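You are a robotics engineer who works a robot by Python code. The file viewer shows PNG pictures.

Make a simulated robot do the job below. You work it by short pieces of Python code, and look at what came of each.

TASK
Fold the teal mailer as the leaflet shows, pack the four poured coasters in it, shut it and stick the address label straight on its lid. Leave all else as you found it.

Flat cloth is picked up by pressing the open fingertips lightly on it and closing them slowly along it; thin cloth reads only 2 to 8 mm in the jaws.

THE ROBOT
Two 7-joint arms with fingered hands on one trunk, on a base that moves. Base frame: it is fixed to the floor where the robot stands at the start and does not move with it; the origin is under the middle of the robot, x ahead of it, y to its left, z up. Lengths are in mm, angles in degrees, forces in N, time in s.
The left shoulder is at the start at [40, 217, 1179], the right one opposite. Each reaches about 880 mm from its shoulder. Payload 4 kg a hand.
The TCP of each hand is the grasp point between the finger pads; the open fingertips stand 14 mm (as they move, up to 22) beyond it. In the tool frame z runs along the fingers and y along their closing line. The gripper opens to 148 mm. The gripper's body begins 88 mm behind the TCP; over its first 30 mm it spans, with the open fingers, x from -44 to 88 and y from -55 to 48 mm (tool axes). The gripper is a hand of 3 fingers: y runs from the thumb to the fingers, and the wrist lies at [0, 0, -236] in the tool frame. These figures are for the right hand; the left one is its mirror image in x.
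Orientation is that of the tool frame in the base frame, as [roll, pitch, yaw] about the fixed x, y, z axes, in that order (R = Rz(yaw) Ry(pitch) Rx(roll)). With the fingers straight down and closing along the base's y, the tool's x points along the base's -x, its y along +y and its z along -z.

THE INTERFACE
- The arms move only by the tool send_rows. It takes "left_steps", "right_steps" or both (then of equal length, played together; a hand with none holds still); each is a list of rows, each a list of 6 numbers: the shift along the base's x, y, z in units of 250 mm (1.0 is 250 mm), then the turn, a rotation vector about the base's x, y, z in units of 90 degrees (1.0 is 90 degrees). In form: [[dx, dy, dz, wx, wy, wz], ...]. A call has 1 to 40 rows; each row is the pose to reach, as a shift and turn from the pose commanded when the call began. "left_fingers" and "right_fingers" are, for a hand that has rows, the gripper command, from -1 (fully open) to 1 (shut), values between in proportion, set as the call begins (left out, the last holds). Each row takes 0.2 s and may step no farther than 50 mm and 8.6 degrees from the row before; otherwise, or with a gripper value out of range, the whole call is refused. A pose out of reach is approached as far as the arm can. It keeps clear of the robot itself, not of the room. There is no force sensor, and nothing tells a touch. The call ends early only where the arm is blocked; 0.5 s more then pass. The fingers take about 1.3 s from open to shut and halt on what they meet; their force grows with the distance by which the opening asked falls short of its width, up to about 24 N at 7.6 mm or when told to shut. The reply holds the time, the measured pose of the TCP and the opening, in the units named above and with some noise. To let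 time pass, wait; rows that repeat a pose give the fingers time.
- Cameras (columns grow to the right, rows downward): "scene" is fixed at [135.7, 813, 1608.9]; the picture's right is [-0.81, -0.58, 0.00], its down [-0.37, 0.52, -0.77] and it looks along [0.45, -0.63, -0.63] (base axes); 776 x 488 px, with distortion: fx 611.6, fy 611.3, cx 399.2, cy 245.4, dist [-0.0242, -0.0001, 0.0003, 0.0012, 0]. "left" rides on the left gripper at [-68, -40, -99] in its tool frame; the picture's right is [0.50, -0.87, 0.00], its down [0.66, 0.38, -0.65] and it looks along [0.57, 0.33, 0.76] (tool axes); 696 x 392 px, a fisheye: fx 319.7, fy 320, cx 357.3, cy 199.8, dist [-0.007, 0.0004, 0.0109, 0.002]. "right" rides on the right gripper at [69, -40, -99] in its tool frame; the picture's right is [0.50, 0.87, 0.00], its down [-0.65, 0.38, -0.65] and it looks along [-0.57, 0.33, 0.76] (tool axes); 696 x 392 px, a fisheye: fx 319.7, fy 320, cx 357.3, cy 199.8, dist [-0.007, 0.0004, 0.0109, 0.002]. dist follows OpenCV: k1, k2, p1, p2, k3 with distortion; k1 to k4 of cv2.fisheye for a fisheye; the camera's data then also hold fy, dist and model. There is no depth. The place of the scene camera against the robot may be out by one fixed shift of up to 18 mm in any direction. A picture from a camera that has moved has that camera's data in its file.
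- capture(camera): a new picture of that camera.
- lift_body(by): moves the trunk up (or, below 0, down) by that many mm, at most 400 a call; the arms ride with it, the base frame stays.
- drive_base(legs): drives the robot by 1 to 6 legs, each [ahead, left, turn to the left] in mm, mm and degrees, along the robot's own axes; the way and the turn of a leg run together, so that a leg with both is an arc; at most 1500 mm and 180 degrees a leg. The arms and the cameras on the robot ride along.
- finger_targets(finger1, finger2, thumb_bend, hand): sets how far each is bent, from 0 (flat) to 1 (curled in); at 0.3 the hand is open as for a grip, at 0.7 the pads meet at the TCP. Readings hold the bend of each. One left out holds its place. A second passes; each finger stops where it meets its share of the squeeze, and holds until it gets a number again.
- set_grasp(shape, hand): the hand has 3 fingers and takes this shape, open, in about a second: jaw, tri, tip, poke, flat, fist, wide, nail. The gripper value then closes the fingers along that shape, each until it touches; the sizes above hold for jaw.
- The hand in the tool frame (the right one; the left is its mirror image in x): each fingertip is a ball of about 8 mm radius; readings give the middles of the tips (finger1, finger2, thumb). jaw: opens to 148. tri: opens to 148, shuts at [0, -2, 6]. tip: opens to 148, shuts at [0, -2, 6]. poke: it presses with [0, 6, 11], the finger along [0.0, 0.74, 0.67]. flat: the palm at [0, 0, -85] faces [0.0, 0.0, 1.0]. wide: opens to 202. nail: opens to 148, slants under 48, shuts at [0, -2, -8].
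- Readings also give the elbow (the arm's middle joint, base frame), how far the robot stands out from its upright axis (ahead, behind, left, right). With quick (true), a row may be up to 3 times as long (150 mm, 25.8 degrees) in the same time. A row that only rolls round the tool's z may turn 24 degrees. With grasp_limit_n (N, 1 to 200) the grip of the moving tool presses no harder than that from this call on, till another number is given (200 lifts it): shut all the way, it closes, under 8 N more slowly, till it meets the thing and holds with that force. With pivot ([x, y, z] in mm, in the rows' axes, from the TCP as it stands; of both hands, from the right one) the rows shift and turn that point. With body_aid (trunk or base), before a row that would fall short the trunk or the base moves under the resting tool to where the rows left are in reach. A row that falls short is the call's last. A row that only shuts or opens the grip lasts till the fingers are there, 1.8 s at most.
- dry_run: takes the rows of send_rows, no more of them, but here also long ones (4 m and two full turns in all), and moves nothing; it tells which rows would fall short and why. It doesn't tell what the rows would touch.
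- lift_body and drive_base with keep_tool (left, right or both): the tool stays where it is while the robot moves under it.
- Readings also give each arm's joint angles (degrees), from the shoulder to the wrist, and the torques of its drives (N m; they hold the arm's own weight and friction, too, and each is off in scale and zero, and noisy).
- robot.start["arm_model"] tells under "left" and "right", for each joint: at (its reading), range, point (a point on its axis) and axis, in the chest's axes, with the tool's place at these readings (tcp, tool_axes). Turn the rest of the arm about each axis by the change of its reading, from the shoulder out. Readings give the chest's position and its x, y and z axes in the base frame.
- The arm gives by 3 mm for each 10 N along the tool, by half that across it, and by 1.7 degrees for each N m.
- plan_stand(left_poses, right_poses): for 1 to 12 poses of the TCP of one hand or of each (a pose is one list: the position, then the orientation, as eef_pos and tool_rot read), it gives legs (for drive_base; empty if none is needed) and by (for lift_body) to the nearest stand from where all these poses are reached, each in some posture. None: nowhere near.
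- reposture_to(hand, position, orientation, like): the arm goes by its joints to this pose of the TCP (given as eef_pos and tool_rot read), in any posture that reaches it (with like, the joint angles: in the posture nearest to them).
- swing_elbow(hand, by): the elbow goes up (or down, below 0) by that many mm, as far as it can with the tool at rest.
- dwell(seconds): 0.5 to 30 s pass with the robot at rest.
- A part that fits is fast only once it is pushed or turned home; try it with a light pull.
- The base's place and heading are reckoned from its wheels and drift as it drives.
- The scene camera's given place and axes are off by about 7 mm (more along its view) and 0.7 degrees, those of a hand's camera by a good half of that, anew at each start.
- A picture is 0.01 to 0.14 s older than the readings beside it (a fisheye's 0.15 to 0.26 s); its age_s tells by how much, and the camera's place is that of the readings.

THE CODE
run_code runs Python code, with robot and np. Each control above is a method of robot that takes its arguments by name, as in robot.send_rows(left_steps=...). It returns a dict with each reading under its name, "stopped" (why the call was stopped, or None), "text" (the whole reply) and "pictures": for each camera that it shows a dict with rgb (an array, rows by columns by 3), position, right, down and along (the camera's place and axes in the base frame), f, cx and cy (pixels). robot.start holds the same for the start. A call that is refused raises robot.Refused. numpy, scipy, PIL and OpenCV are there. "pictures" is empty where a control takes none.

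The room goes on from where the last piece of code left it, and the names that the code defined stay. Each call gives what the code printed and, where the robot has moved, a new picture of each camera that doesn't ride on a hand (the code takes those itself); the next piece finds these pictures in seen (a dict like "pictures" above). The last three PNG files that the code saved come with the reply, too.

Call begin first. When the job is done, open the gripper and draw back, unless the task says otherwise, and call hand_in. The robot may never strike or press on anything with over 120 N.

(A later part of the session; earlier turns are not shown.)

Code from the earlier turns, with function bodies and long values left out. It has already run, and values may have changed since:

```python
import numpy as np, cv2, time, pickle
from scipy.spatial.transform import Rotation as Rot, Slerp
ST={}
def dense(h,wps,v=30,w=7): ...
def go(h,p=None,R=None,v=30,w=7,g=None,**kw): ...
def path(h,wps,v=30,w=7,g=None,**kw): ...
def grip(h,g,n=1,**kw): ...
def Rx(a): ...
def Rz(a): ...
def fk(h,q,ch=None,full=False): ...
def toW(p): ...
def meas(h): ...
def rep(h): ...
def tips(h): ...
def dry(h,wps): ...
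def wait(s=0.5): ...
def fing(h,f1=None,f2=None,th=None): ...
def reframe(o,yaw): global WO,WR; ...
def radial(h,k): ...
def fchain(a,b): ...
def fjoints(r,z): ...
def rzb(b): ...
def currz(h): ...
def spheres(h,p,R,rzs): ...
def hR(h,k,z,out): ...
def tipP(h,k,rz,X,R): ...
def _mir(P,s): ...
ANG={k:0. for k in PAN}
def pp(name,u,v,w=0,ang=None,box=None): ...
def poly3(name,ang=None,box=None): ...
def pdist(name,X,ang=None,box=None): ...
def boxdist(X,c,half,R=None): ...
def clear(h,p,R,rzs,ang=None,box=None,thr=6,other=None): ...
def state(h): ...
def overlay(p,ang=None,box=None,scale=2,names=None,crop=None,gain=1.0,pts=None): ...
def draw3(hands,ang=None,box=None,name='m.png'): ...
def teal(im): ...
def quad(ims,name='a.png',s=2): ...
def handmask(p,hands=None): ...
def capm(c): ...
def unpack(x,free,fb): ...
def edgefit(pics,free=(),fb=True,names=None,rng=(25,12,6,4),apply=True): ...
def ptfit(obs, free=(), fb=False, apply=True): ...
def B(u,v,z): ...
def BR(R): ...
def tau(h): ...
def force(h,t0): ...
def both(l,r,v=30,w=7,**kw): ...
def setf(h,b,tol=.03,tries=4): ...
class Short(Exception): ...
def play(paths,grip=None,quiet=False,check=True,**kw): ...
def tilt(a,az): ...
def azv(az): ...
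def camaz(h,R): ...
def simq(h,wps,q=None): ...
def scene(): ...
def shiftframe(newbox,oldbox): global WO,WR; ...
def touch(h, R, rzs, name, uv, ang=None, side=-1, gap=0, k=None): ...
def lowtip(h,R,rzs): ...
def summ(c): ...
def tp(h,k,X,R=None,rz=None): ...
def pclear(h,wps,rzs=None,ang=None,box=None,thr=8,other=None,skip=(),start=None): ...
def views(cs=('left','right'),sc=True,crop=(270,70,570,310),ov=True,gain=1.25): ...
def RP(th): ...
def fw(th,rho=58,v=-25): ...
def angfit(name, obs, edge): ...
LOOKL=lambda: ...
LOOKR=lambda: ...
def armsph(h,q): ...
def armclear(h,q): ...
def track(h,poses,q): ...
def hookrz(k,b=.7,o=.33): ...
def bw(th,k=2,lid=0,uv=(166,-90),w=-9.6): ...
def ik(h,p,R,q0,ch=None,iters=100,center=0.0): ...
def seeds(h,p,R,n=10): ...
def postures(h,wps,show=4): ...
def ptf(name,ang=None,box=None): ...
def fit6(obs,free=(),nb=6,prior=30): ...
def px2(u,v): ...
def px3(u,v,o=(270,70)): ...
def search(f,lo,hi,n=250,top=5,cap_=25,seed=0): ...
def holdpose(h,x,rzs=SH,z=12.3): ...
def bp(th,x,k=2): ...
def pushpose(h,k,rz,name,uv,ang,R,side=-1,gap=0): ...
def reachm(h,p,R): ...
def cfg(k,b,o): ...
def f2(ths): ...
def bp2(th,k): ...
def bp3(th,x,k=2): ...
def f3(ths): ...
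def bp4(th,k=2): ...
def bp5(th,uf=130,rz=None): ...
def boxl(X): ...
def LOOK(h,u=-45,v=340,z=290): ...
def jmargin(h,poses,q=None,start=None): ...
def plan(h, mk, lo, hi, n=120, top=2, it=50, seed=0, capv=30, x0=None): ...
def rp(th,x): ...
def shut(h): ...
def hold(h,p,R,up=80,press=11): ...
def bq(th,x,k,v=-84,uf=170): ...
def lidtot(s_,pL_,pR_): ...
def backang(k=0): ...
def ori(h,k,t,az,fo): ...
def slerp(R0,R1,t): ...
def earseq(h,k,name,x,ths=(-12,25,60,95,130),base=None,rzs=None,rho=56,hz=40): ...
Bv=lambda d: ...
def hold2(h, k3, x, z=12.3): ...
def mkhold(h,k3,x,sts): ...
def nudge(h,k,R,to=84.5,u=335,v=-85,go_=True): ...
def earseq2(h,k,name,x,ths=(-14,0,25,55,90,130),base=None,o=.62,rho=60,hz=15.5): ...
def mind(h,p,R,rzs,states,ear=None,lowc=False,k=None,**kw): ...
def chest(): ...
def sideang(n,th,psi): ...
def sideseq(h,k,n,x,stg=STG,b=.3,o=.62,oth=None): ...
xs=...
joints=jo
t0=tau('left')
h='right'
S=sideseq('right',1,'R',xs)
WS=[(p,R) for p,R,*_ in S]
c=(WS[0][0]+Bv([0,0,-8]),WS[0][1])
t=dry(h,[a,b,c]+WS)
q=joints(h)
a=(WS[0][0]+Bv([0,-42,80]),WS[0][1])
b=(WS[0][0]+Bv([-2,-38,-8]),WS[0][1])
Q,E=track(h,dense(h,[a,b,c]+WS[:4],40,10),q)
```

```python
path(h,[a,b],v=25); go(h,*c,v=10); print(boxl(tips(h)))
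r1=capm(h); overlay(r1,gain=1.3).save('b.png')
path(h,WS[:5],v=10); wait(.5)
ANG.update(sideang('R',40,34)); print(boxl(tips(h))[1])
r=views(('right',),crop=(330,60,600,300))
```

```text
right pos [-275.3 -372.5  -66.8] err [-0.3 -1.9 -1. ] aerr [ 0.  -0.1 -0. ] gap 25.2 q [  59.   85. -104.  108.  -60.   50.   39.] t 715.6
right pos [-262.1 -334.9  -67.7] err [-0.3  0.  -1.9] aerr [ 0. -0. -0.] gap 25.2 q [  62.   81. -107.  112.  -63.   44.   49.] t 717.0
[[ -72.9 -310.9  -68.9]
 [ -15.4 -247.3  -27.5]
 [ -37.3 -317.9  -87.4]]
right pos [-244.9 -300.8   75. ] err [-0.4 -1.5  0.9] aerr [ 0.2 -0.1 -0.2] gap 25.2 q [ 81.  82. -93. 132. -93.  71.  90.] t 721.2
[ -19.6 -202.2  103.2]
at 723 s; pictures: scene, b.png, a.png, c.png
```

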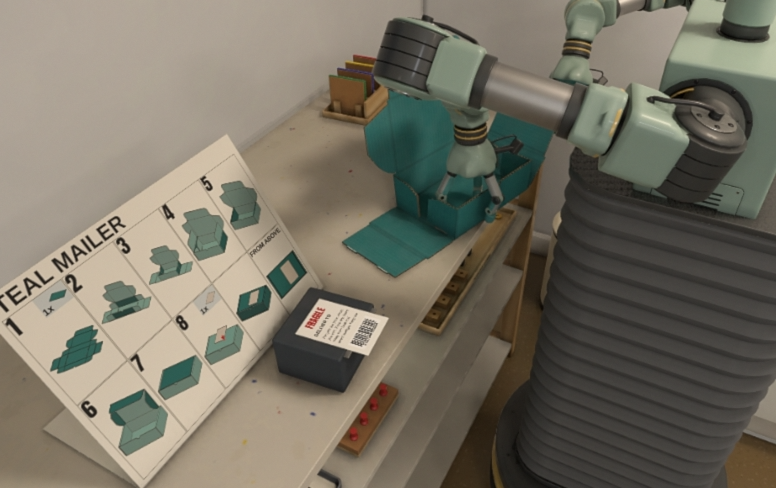

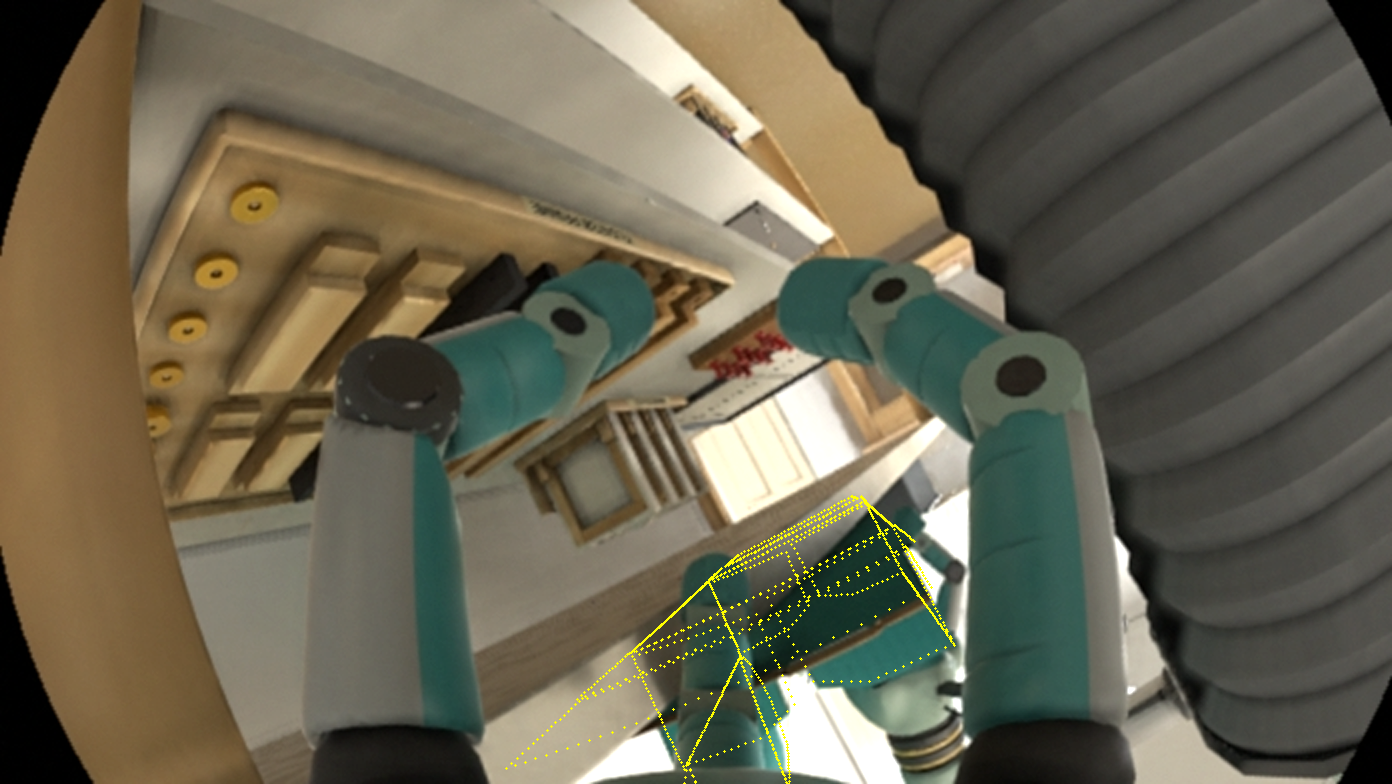

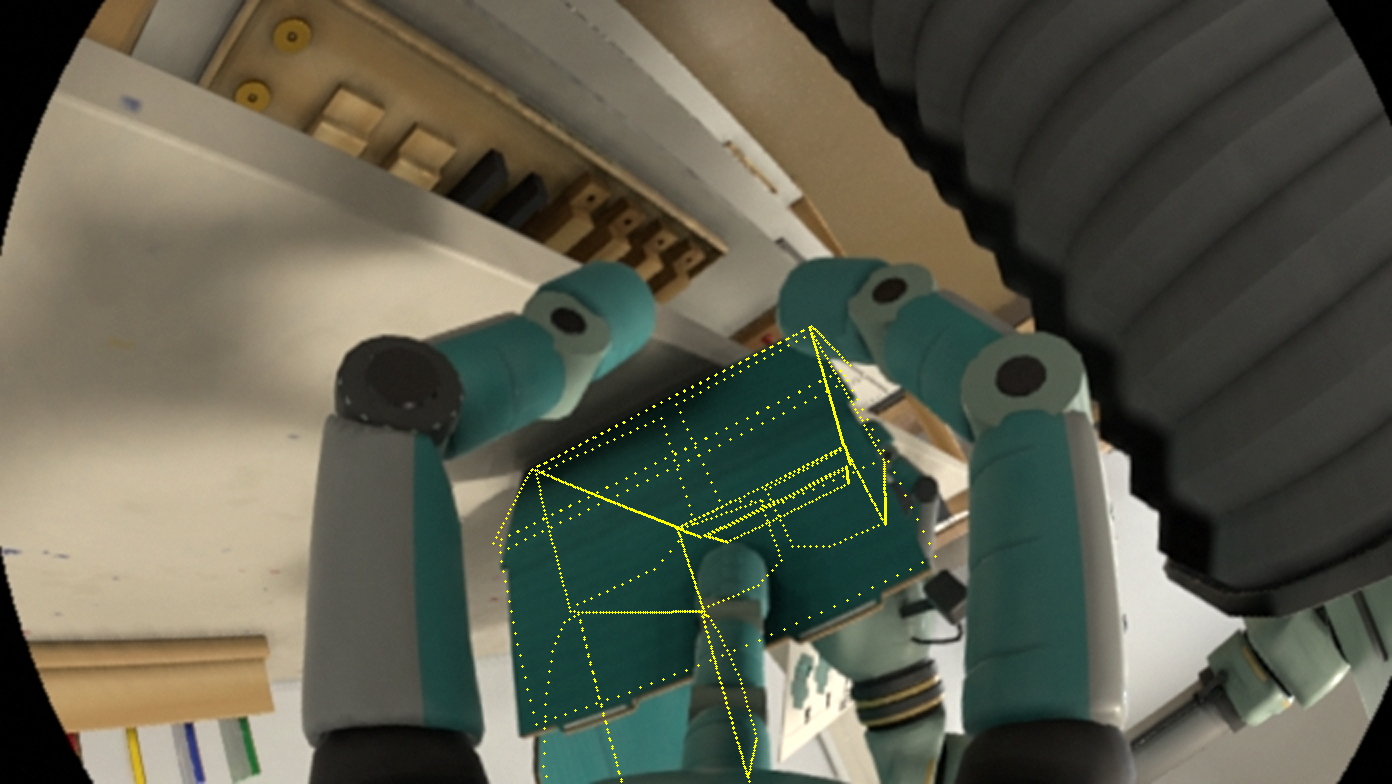

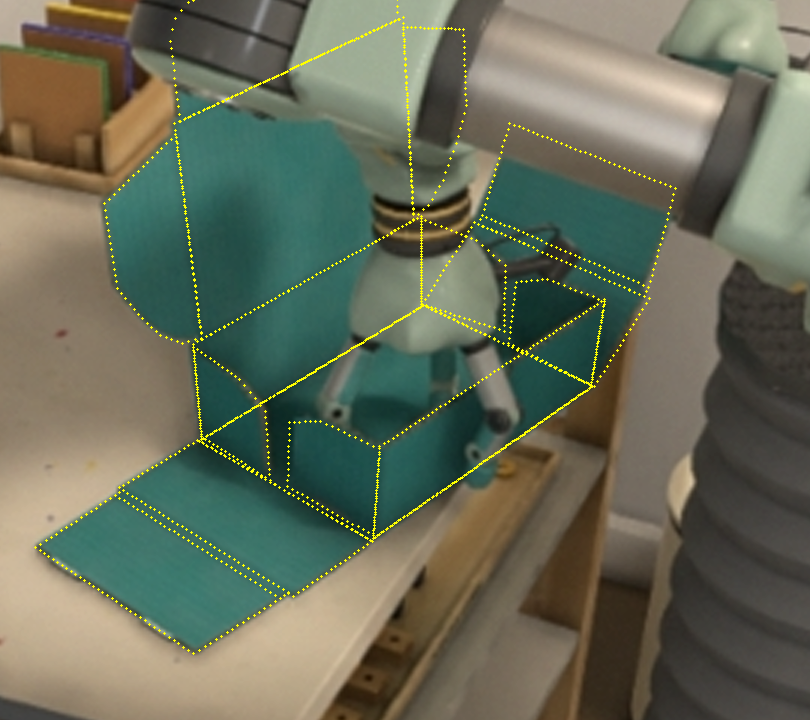

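```python
for psi in (34,50,70,90,110): print(psi,summ(clear('left',*meas('left'),currz('left'),dict(ANG,**sideang('R',90,psi)),thr=40)).get('inR'))
path(h,WS[5:9],v=10); wait(.5)
ANG.update(sideang('R',90,34)); print(boxl(tips(h))[1])
r=views(('right',),crop=(330,60,600,300))
```

```text
34 (21.6, 'cam')
50 (8.5, 'cam')
70 (14.2, 'cam')
90 (21.3, 'f0_0')
110 (22.2, 'f0_1')
right pos [-209.1 -208.4  121. ] err [-0.8 -1.8 -1.3] aerr [ 0.1  0.2 -0.2] gap 25.2 q [  95.   54.  -93.  133. -104.   89.  119.] t 725.7
[   1.2 -107.6  118.8]
at 726 s; pictures: scene, a.png, c.png
```

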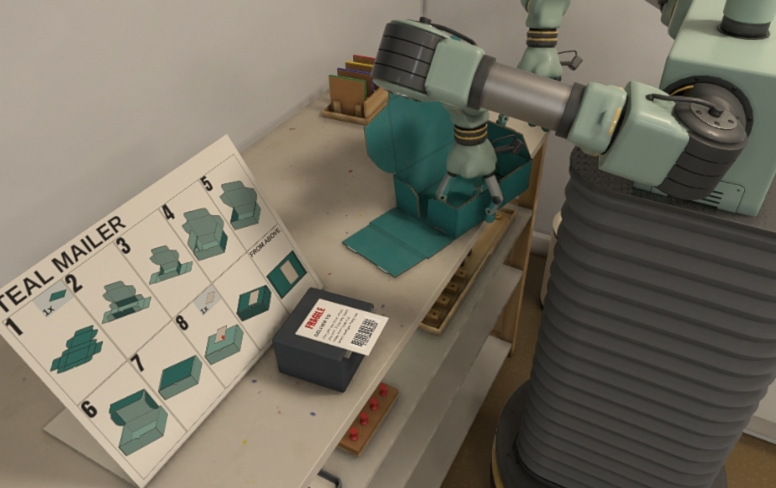

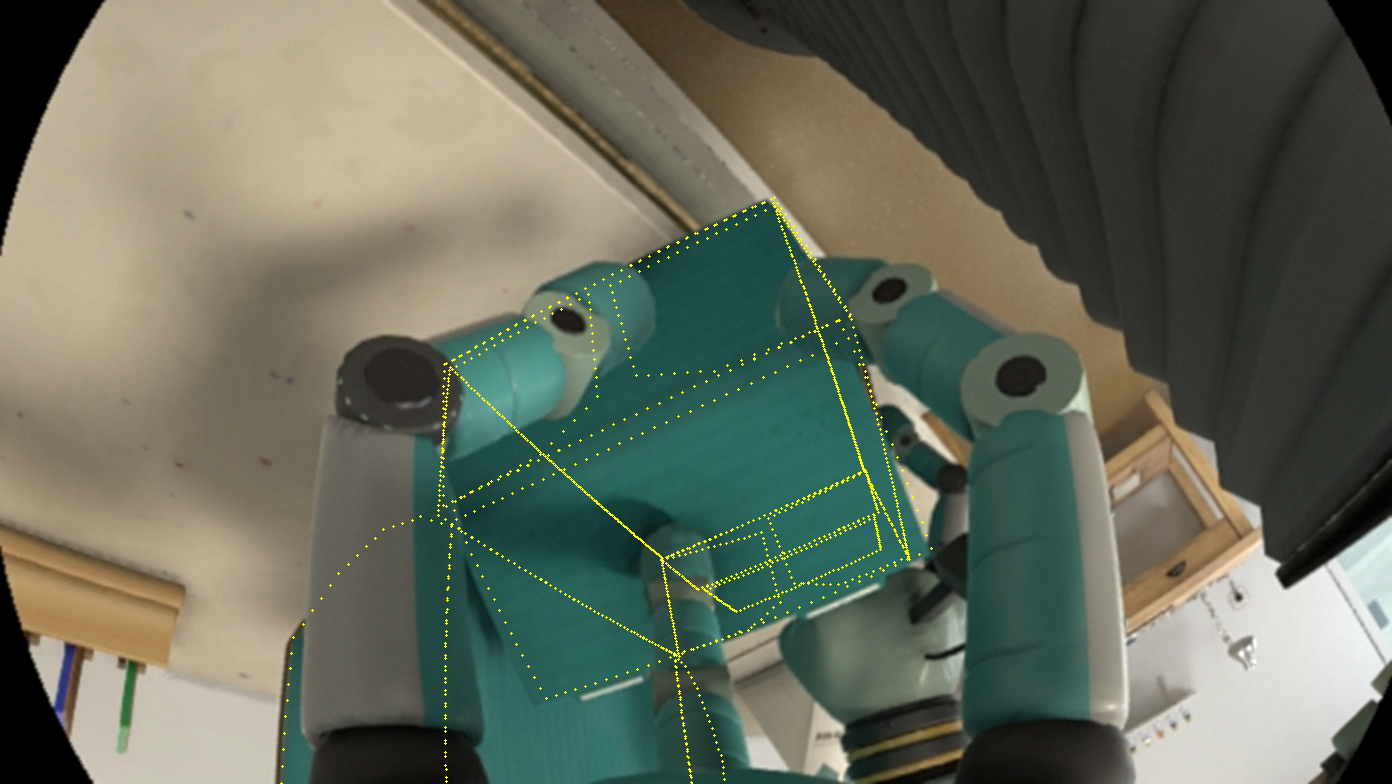

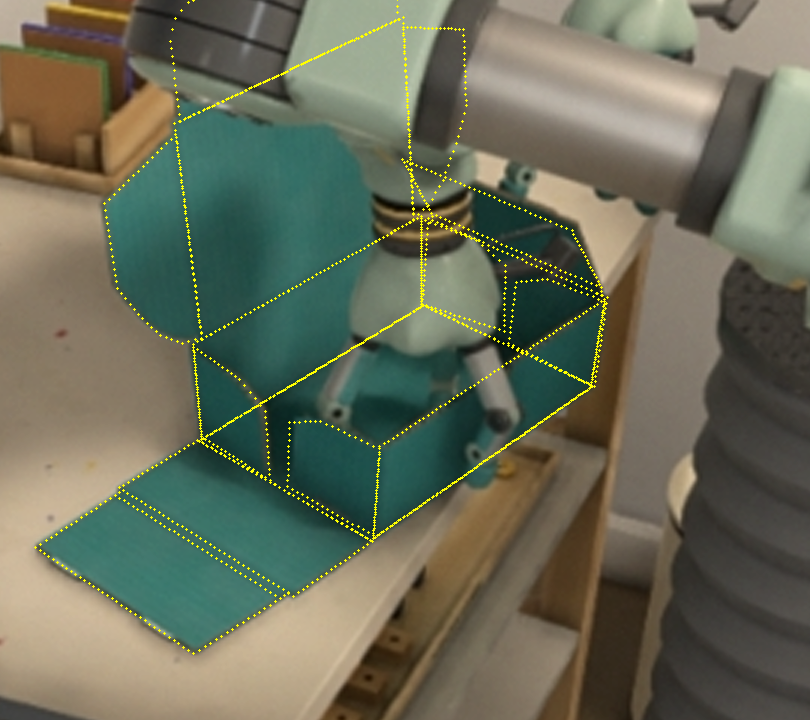

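```python
for w in WS[9:]:
    go(h,*w,v=8,quiet=True); wait(.5); print(boxl(tips(h))[1],boxl(w[0]+w[1].apply(radial(h,1)*82+[0,0,6])),ST['right_fingertips'][1])
ANG.update(sideang('R',90,100))
r=views(('right','left'),crop=(330,60,600,300))
```

```text
[  3.8 -93.1 114.6] [ -5.  -82.3 120.6] [-70.1, 26.6, 10.1]
[  7.4 -76.9 101.7] [ -3.8 -69.7 106.6] [-71.9, 28.5, 9.2]
[  9.1 -67.1  86.5] [ -2.6 -62.6  89.2] [-71.9, 28.5, 9.2]
[ 10.1 -64.8  73.8] [ -2.  -61.2  75.3] [-72.9, 29.7, 8.5]
at 733 s; pictures: scene, a.png, b.png, c.png
```

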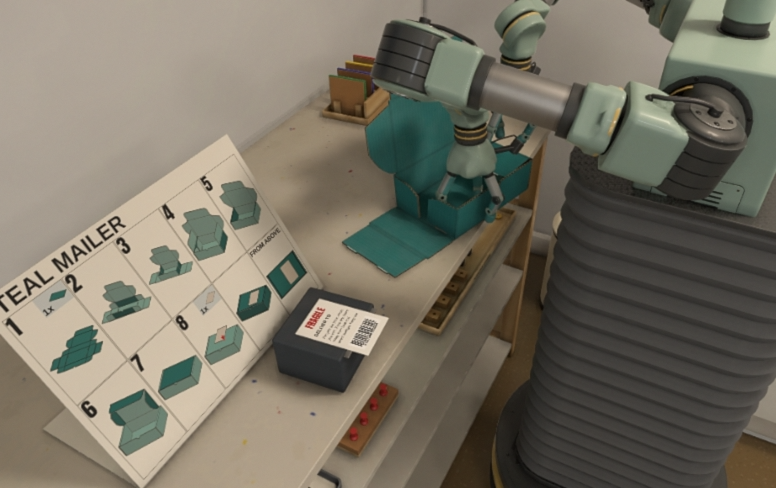

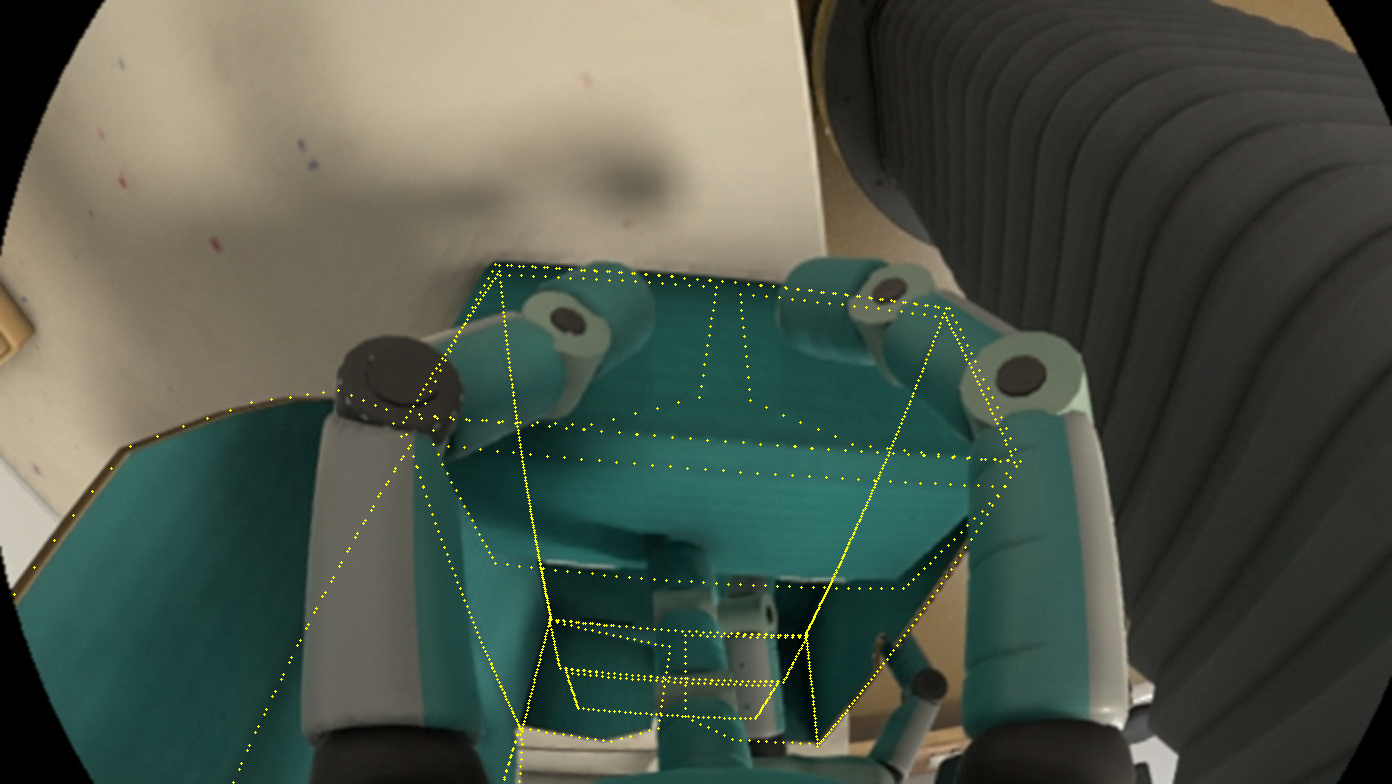

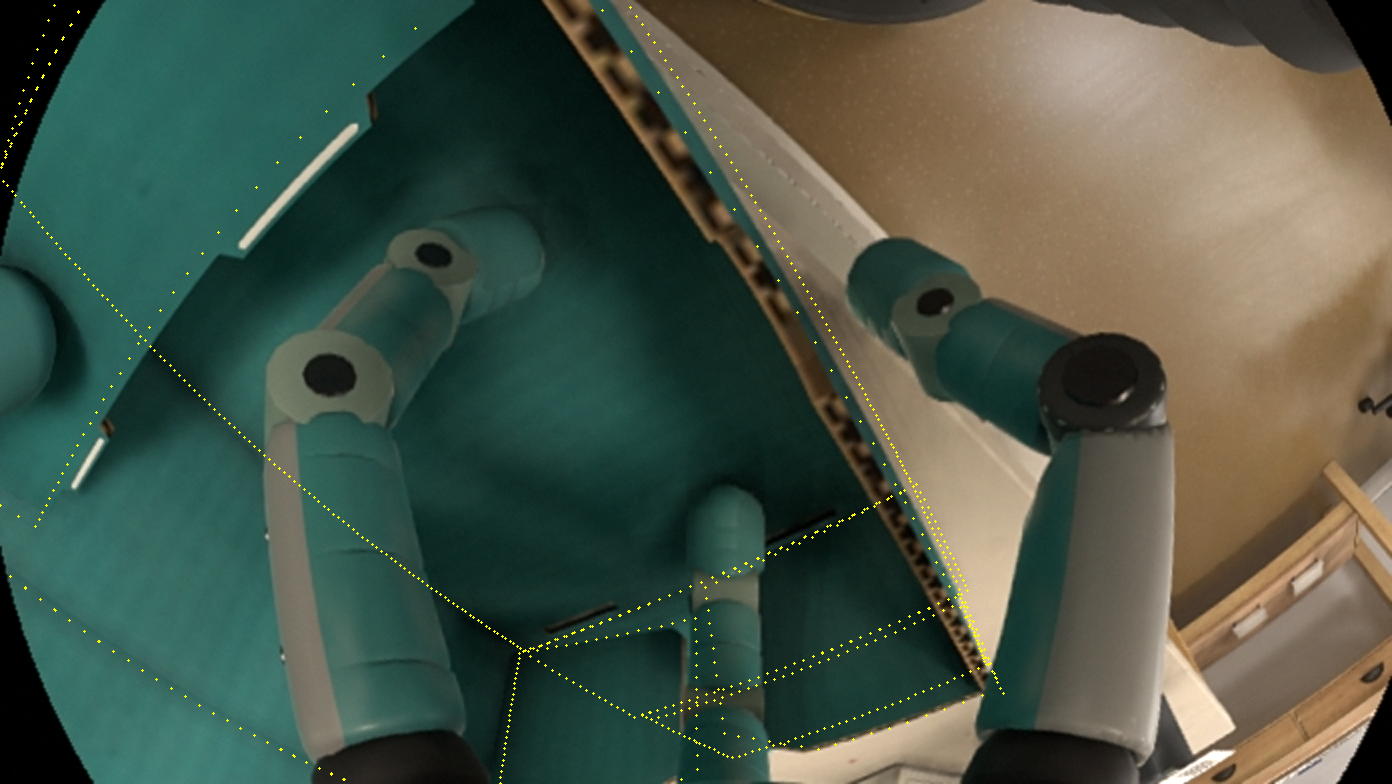

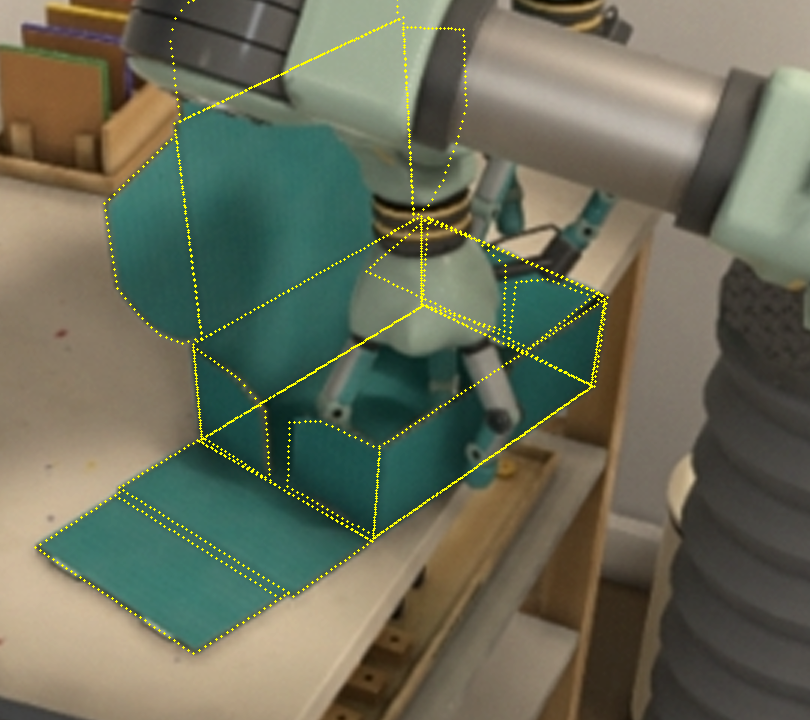

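```python
Rv=ori(h,1,0,0,90)
go(h,B(7,-141,79),Rv,v=8,quiet=True)
for v_,z_,b_ in ((-133,76,.355),(-125,72,.41),(-117,67,.46)):
    go(h,B(7,v_,z_),Rv,v=5,quiet=True); fing(h,f2=b_); wait(.5); print(boxl(tips(h)).ravel())
ANG.update(sideang('R',90,120))
r=views(('right','left'),crop=(330,60,600,300))
```

```text
[ -14.8 -143.9   69.5  -11.5  -35.9   81.9   25.9 -144.1   69.3]
[ -13.3 -136.5   66.1    7.2  -69.2   67.5   26.1 -136.6   67.1]
[ -13.2 -130.7   63.     6.   -58.7   62.5   26.8 -130.9   63.7]
at 742 s; pictures: scene, a.png, b.png, c.png
```

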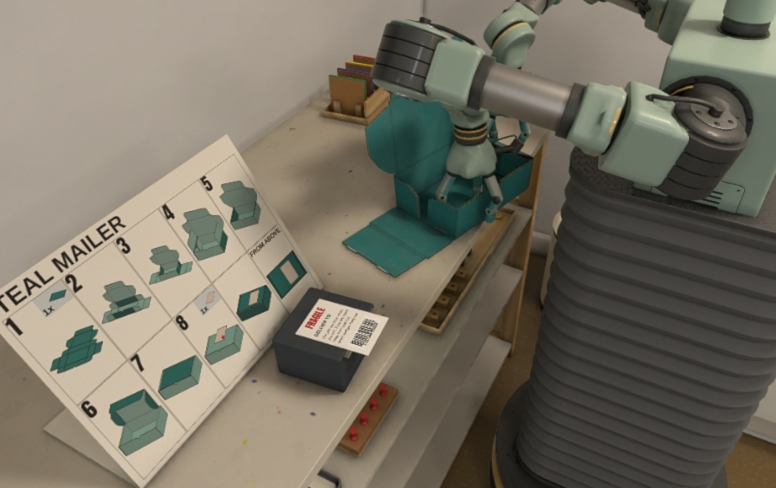

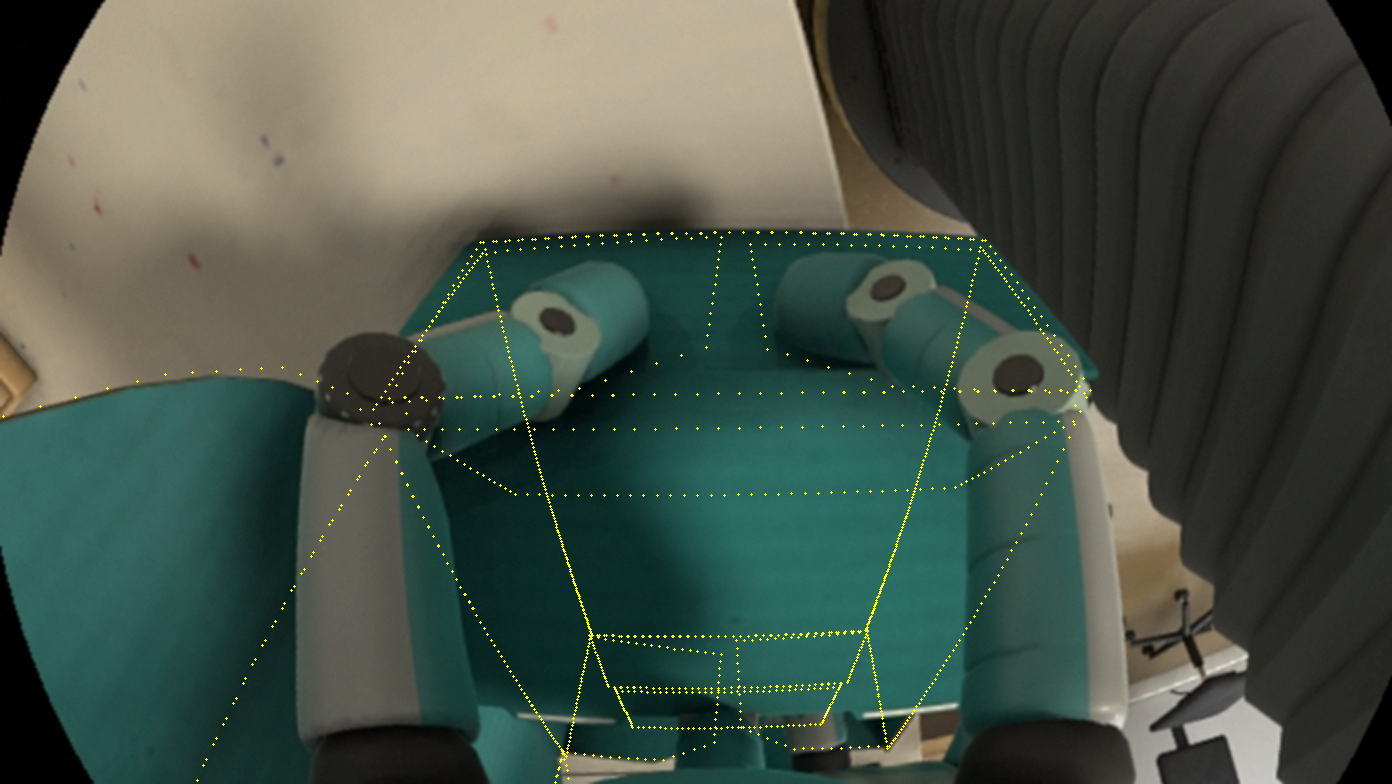

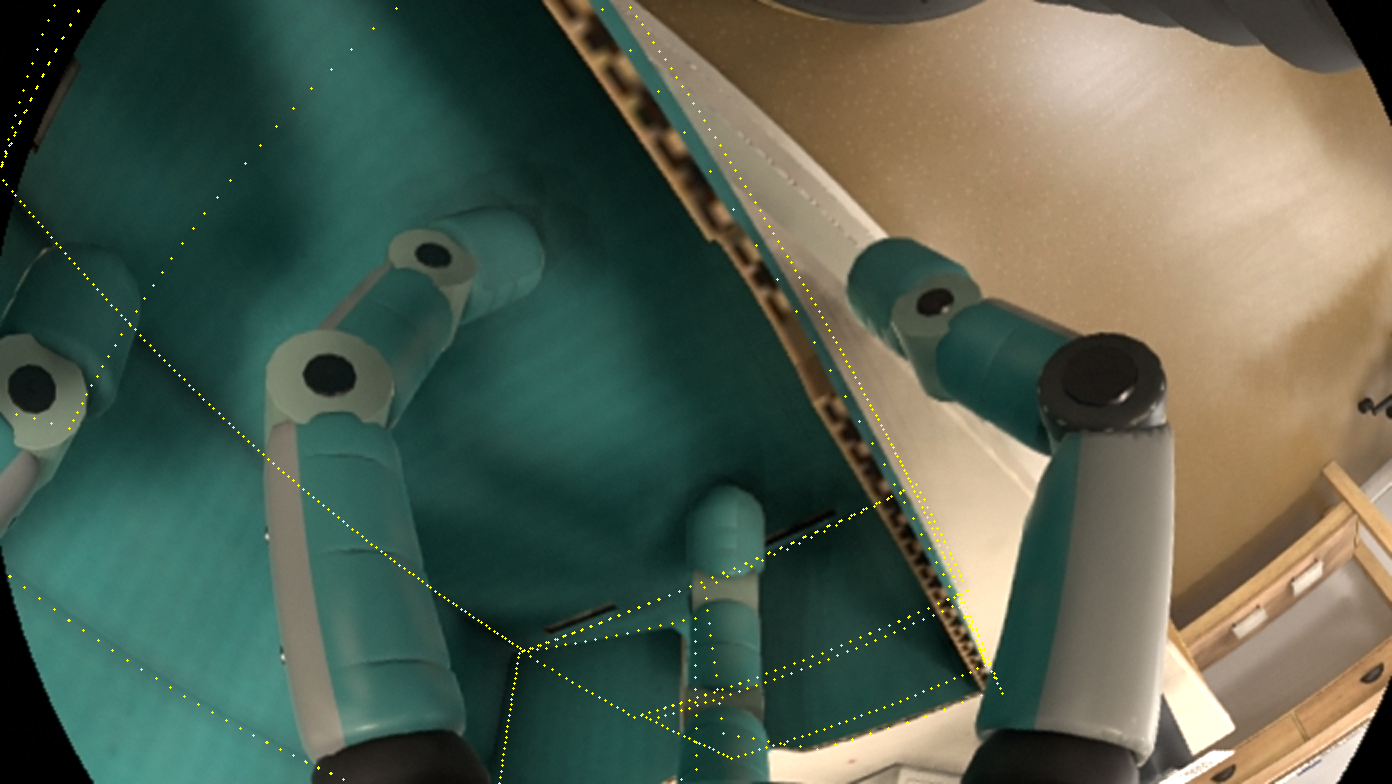

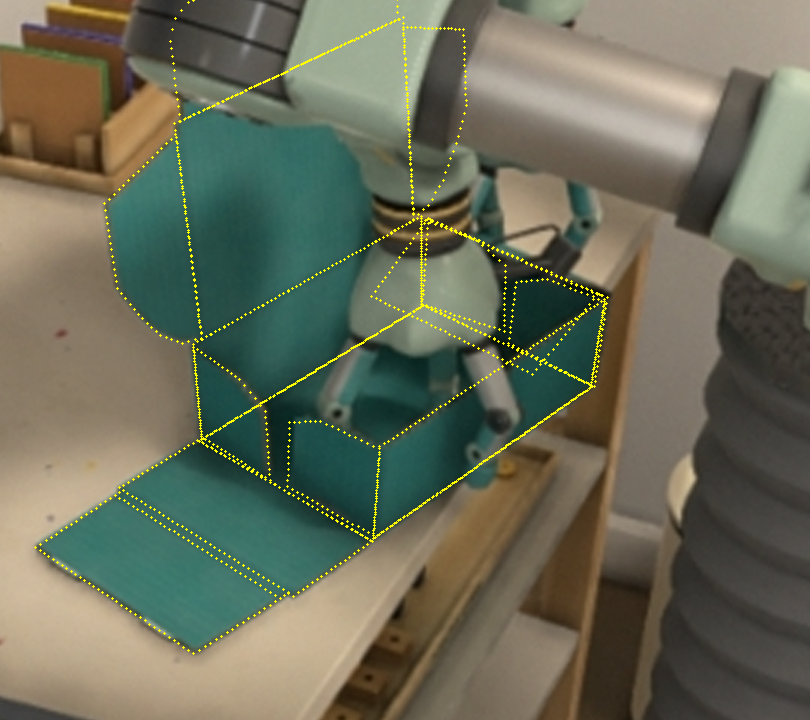

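```python
a_,_=fit6([(r['right'],px2(565,722),'inR',(40,-269.5)),(r['right'],px2(908,711),'inR',(-40,-269.5)),(r['right'],px2(1097,375),'sideR',(-77.5,-190))],('sideR','stripR','inR'),nb=0)
setf(h,(None,.3,None))
path(h,[(B(7,v_,z_),Rv) for v_,z_ in ((-128,90),(-165,115),(-200,135),(-208,175))],v=10)
go(h,B(0,-280,175),Rv)
ANG.update(sideang('R',50,25))
r=views(('right',),crop=(330,60,600,300))
```

```text
box [-123.1  -53.2  -17.4] {'sideR': 86.7, 'stripR': 41.3, 'inR': 19.9} res [ 5.4 -0.5  4.6  0.3 -0.4 -0. ]
right fingers [23.1  6.2 81.8  5.9 24.3  7.2]
right pos [-178.1 -254.8  176.6] err [ 0.5 -1.1  1.6] aerr [ 0.1 -0.1 -0.1] gap 24.8 q [ 111.   50. -100.  131. -109.  104.   94.] t 747.4
right pos [-206.4 -320.5  173.7] err [ 0.3 -0.1 -1.3] aerr [ 0.1 -0.1 -0.1] gap 24.8 q [ 114.   63. -103.  135. -111.  107.   83.] t 748.5
at 749 s; pictures: scene, a.png, c.png
```

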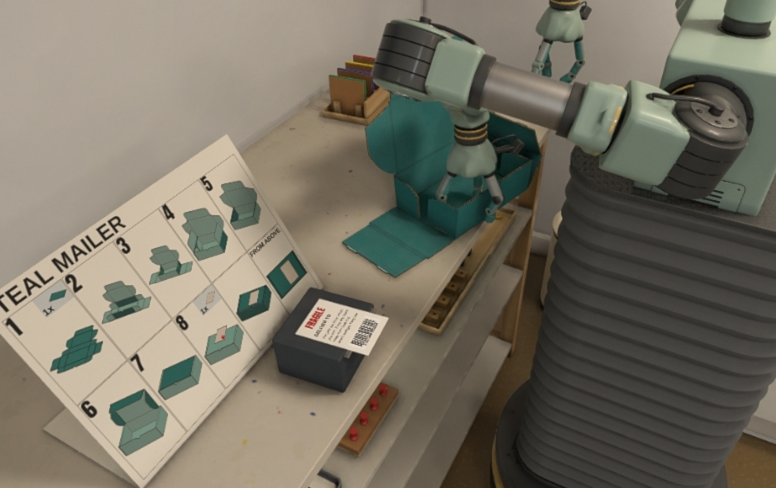

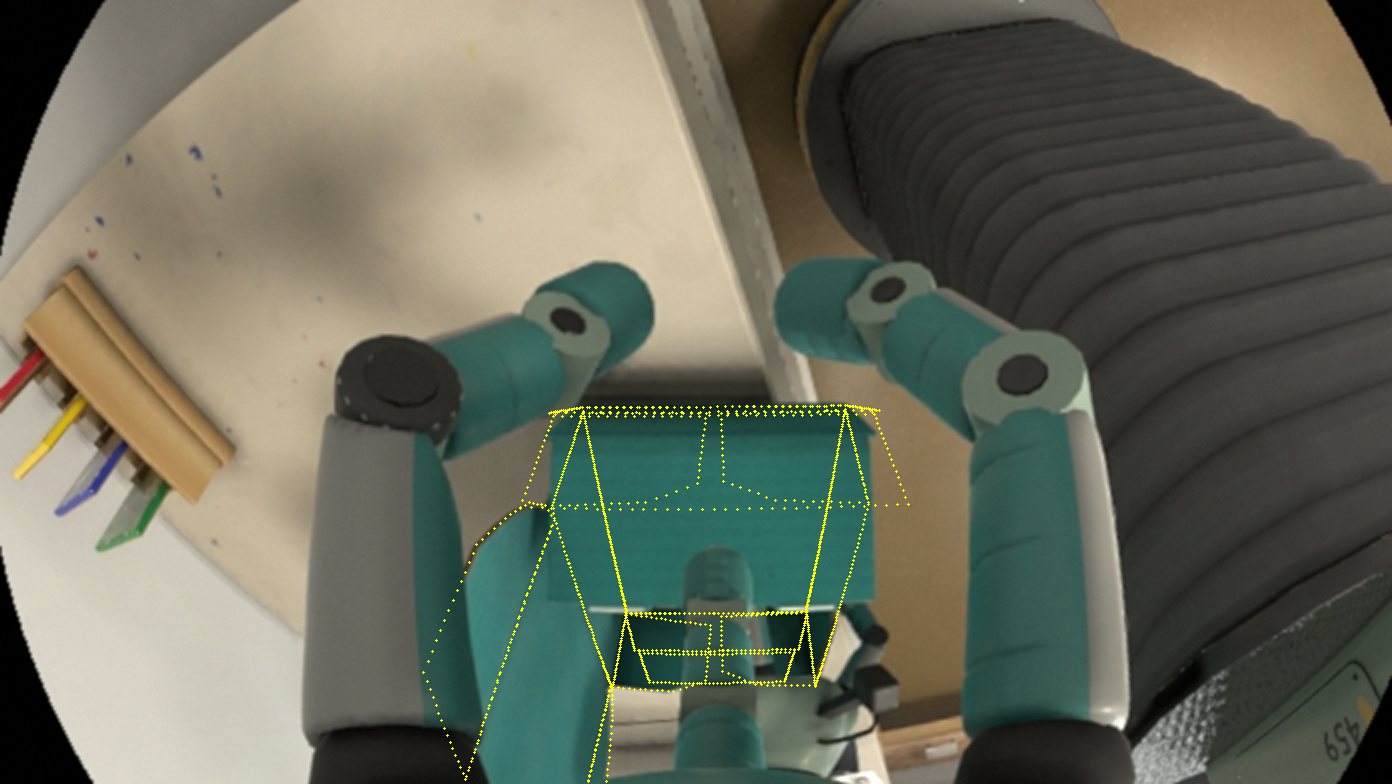

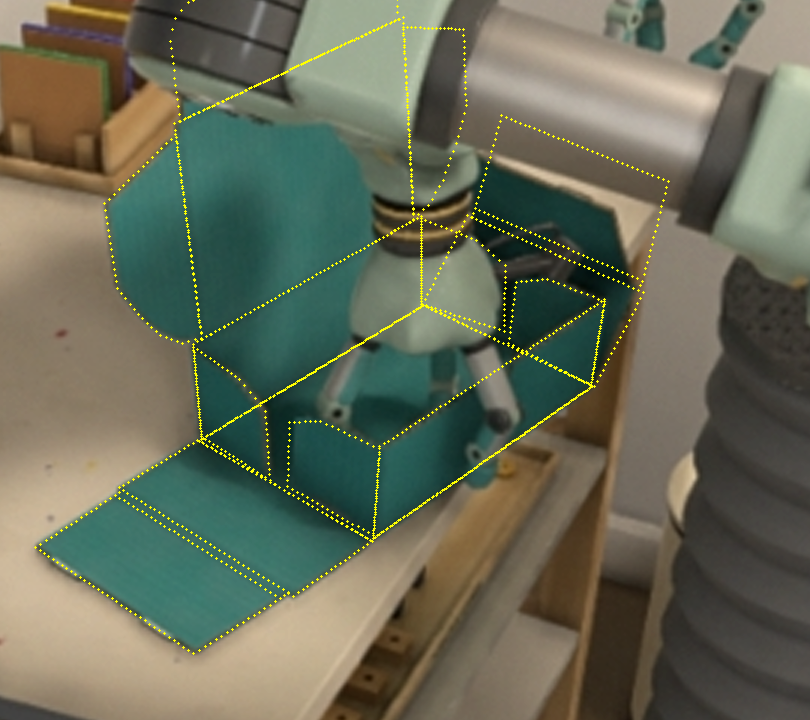

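```python
ANG.update(sideang('R',60,55))
a_,_=fit6([(r['right'],px2(548,600),'inR',(70.5,-268)),(r['right'],px2(875,599),'inR',(-70.5,-268)),(r['right'],px2(551,436),'sideR',(77.5,-190)),(r['right'],px2(878,431),'sideR',(-77.5,-190)),(r['scene'],px3(614,209,(330,60)),'inR',(-70.5,-268))],('sideR','stripR','inR'),nb=0)
ANG.update(a_)
for g in (0.0,):
    grip(h,g,n=6,quiet=True); wait(.5); print(g,currz(h),ST['right_finger_gap'])
rz_=currz(h)
def rollseq(h,k,n,stg,rz_,R,u=0,rho=48):
    s=1 if n=='L' else -1; out=[]
    for th,psi,t in stg:
        a=dict(ANG,**sideang(n,th,psi)); Rt=BR(Rx(-s*t))*BR(Rot.identity()).inv()*R
        p,_=pushpose(h,k,rz_[k],'in'+n,(u,s*(197+rho)),a,Rt,side=-1); nrm=ptf('in'+n,a)[0][:,2]
        for it in range(40):
            X,r_,nm=spheres(h,p,Rt,rz_)
            if (pdist('in'+n,X,a)-r_-1.4).min()>-.7: break
            p=p-nrm*1.0
        out.append((p,Rt,a))
    return out
stg=[(60,55,10),(75,60,8),(90,66,5),(90,80,2),(90,95,0),(90,110,0),(90,122,0),(90,134,0)]
for p,R,a in rollseq(h,1,'R',stg,rz_,Rv): print(a['sideR'],a['inR']*2,boxl(p),boxl(p+R.apply(radial(h,1)*rz_[1][0]+[0,0,6])),boxl(p+R.apply(radial(h,0)*rz_[1][0]+[0,0,6])),summ(clear(h,p,R,rz_,a,thr=15,other=state('left'))))
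```

```text
box [-123.1  -53.2  -17.4] {'sideR': 58.6, 'stripR': 35.6, 'inR': 21.3} res [ 2.1  0.2  1.4 -0.5 -0.7 -0.3  0.   0.9  0.4  0.3]
0.0 [(44.424, 6.0), (45.6972, 5.9), (44.1, 6.2)] 73.9
60 55.0 [   0.  -189.3  117.9] [  -0.  -143.3  119.9] [ -39.6 -210.8  108. ] {'inR': (0.7, 'f1_tip')}
75 60.0 [  -0.  -153.3  119.2] [  -0.  -107.2  119.7] [ -39.6 -175.1  110.1] {'inR': (-0.3, 'f1_tip')}
90 66.0 [  -0.  -119.7  110.8] [ -0.  -73.7 108.8] [ -39.6 -142.   102.8] {'inR': (-0.1, 'f1_tip')}
90 80.0 [   0.  -113.3  102.2] [  0.  -67.4  97.8] [ -39.6 -135.9   95.4] {'inR': (0.0, 'f1_tip')}
90 95.0 [   0.  -109.4   90.7] [  0.  -63.7  84.7] [ -39.6 -132.2   84.7] {'feR': (12.5, 'f0_tip'), 'beR': (8.4, 'f2_tip'), 'sideR': (8.2, 'f2_tip'), 'stripR': (8.2, 'f2_tip'), 'inR': (0.2, 'f1_tip')}
90 110.0 [  -0.  -109.1   77.2] [ -0.  -63.4  71.2] [ -39.6 -132.    71.2] {'feR': (7.0, 'f0_tip'), 'beR': (4.2, 'f2_tip'), 'sideR': (4.7, 'f2_tip'), 'stripR': (5.2, 'f2_tip'), 'inR': (0.4, 'f1_tip')}
90 122.0 [  -0.  -111.3   66.7] [ -0.  -65.6  60.7] [ -39.6 -134.2   60.7] {'feR': (9.2, 'f0_tip'), 'beR': (6.4, 'f2_tip'), 'sideR': (7.0, 'f2_tip'), 'stripR': (9.9, 'f2_2'), 'inR': (0.6, 'f1_tip')}
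90 134.0 [   0.  -115.6   56.9] [  0.  -69.9  50.9] [ -39.6 -138.5   50.9] {'feR': (13.5, 'f0_tip'), 'beR': (10.8, 'f2_tip'), 'sideR': (11.3, 'f2_tip'), 'inR': (0.7, 'f1_tip')}
at 751 s; pictures: scene
```

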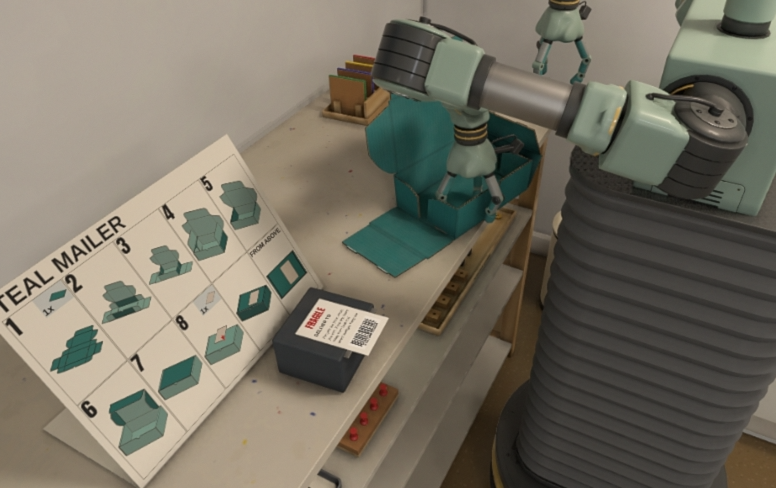

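```python
RS=rollseq(h,1,'R',stg,rz_,Rv); WR_=[(p,R) for p,R,a in RS]
a=(WR_[0][0]+Bv([0,-30,25]),WR_[0][1]); b=(WR_[0][0]+Bv([0,-12,4]),WR_[0][1])
print(pclear(h,[a,b],thr=25))
path(h,[a,b],v=25,quiet=True)
for w in WR_[:6]+[(B(0,-109,64),Rv)]:
    go(h,*w,v=8,quiet=True); print(boxl(tips(h)).ravel())
ANG.update(sideang('R',90,124)); wait(.5)
r=views(('right','left'),crop=(330,60,600,300))
```

```text
{'inR': (13.3, 'f1_tip')}
[ -37.3 -211.7  108.4    0.1 -144.   120.3   38.8 -211.   108.5]
[ -38.4 -175.8  110.5    0.1 -109.4  119.4   37.7 -175.   110.4]
[ -37.3 -143.2  102.8    1.1  -76.3  107.8   38.8 -142.2  102.3]
[ -38.6 -136.7   95.5   -1.1  -66.5   98.2   37.5 -135.8   95.4]
[ -37.1 -133.6   85.8    0.9  -65.1   86.4   39.  -132.8   85.6]
[ -36.  -132.5   71.1    2.6  -64.7   71.7   40.  -131.6   70.9]
[ -38.  -131.9   58.6   -0.9  -63.6   59.1   38.1 -130.9   58.4]
at 760 s; pictures: scene, a.png, b.png, c.png
```

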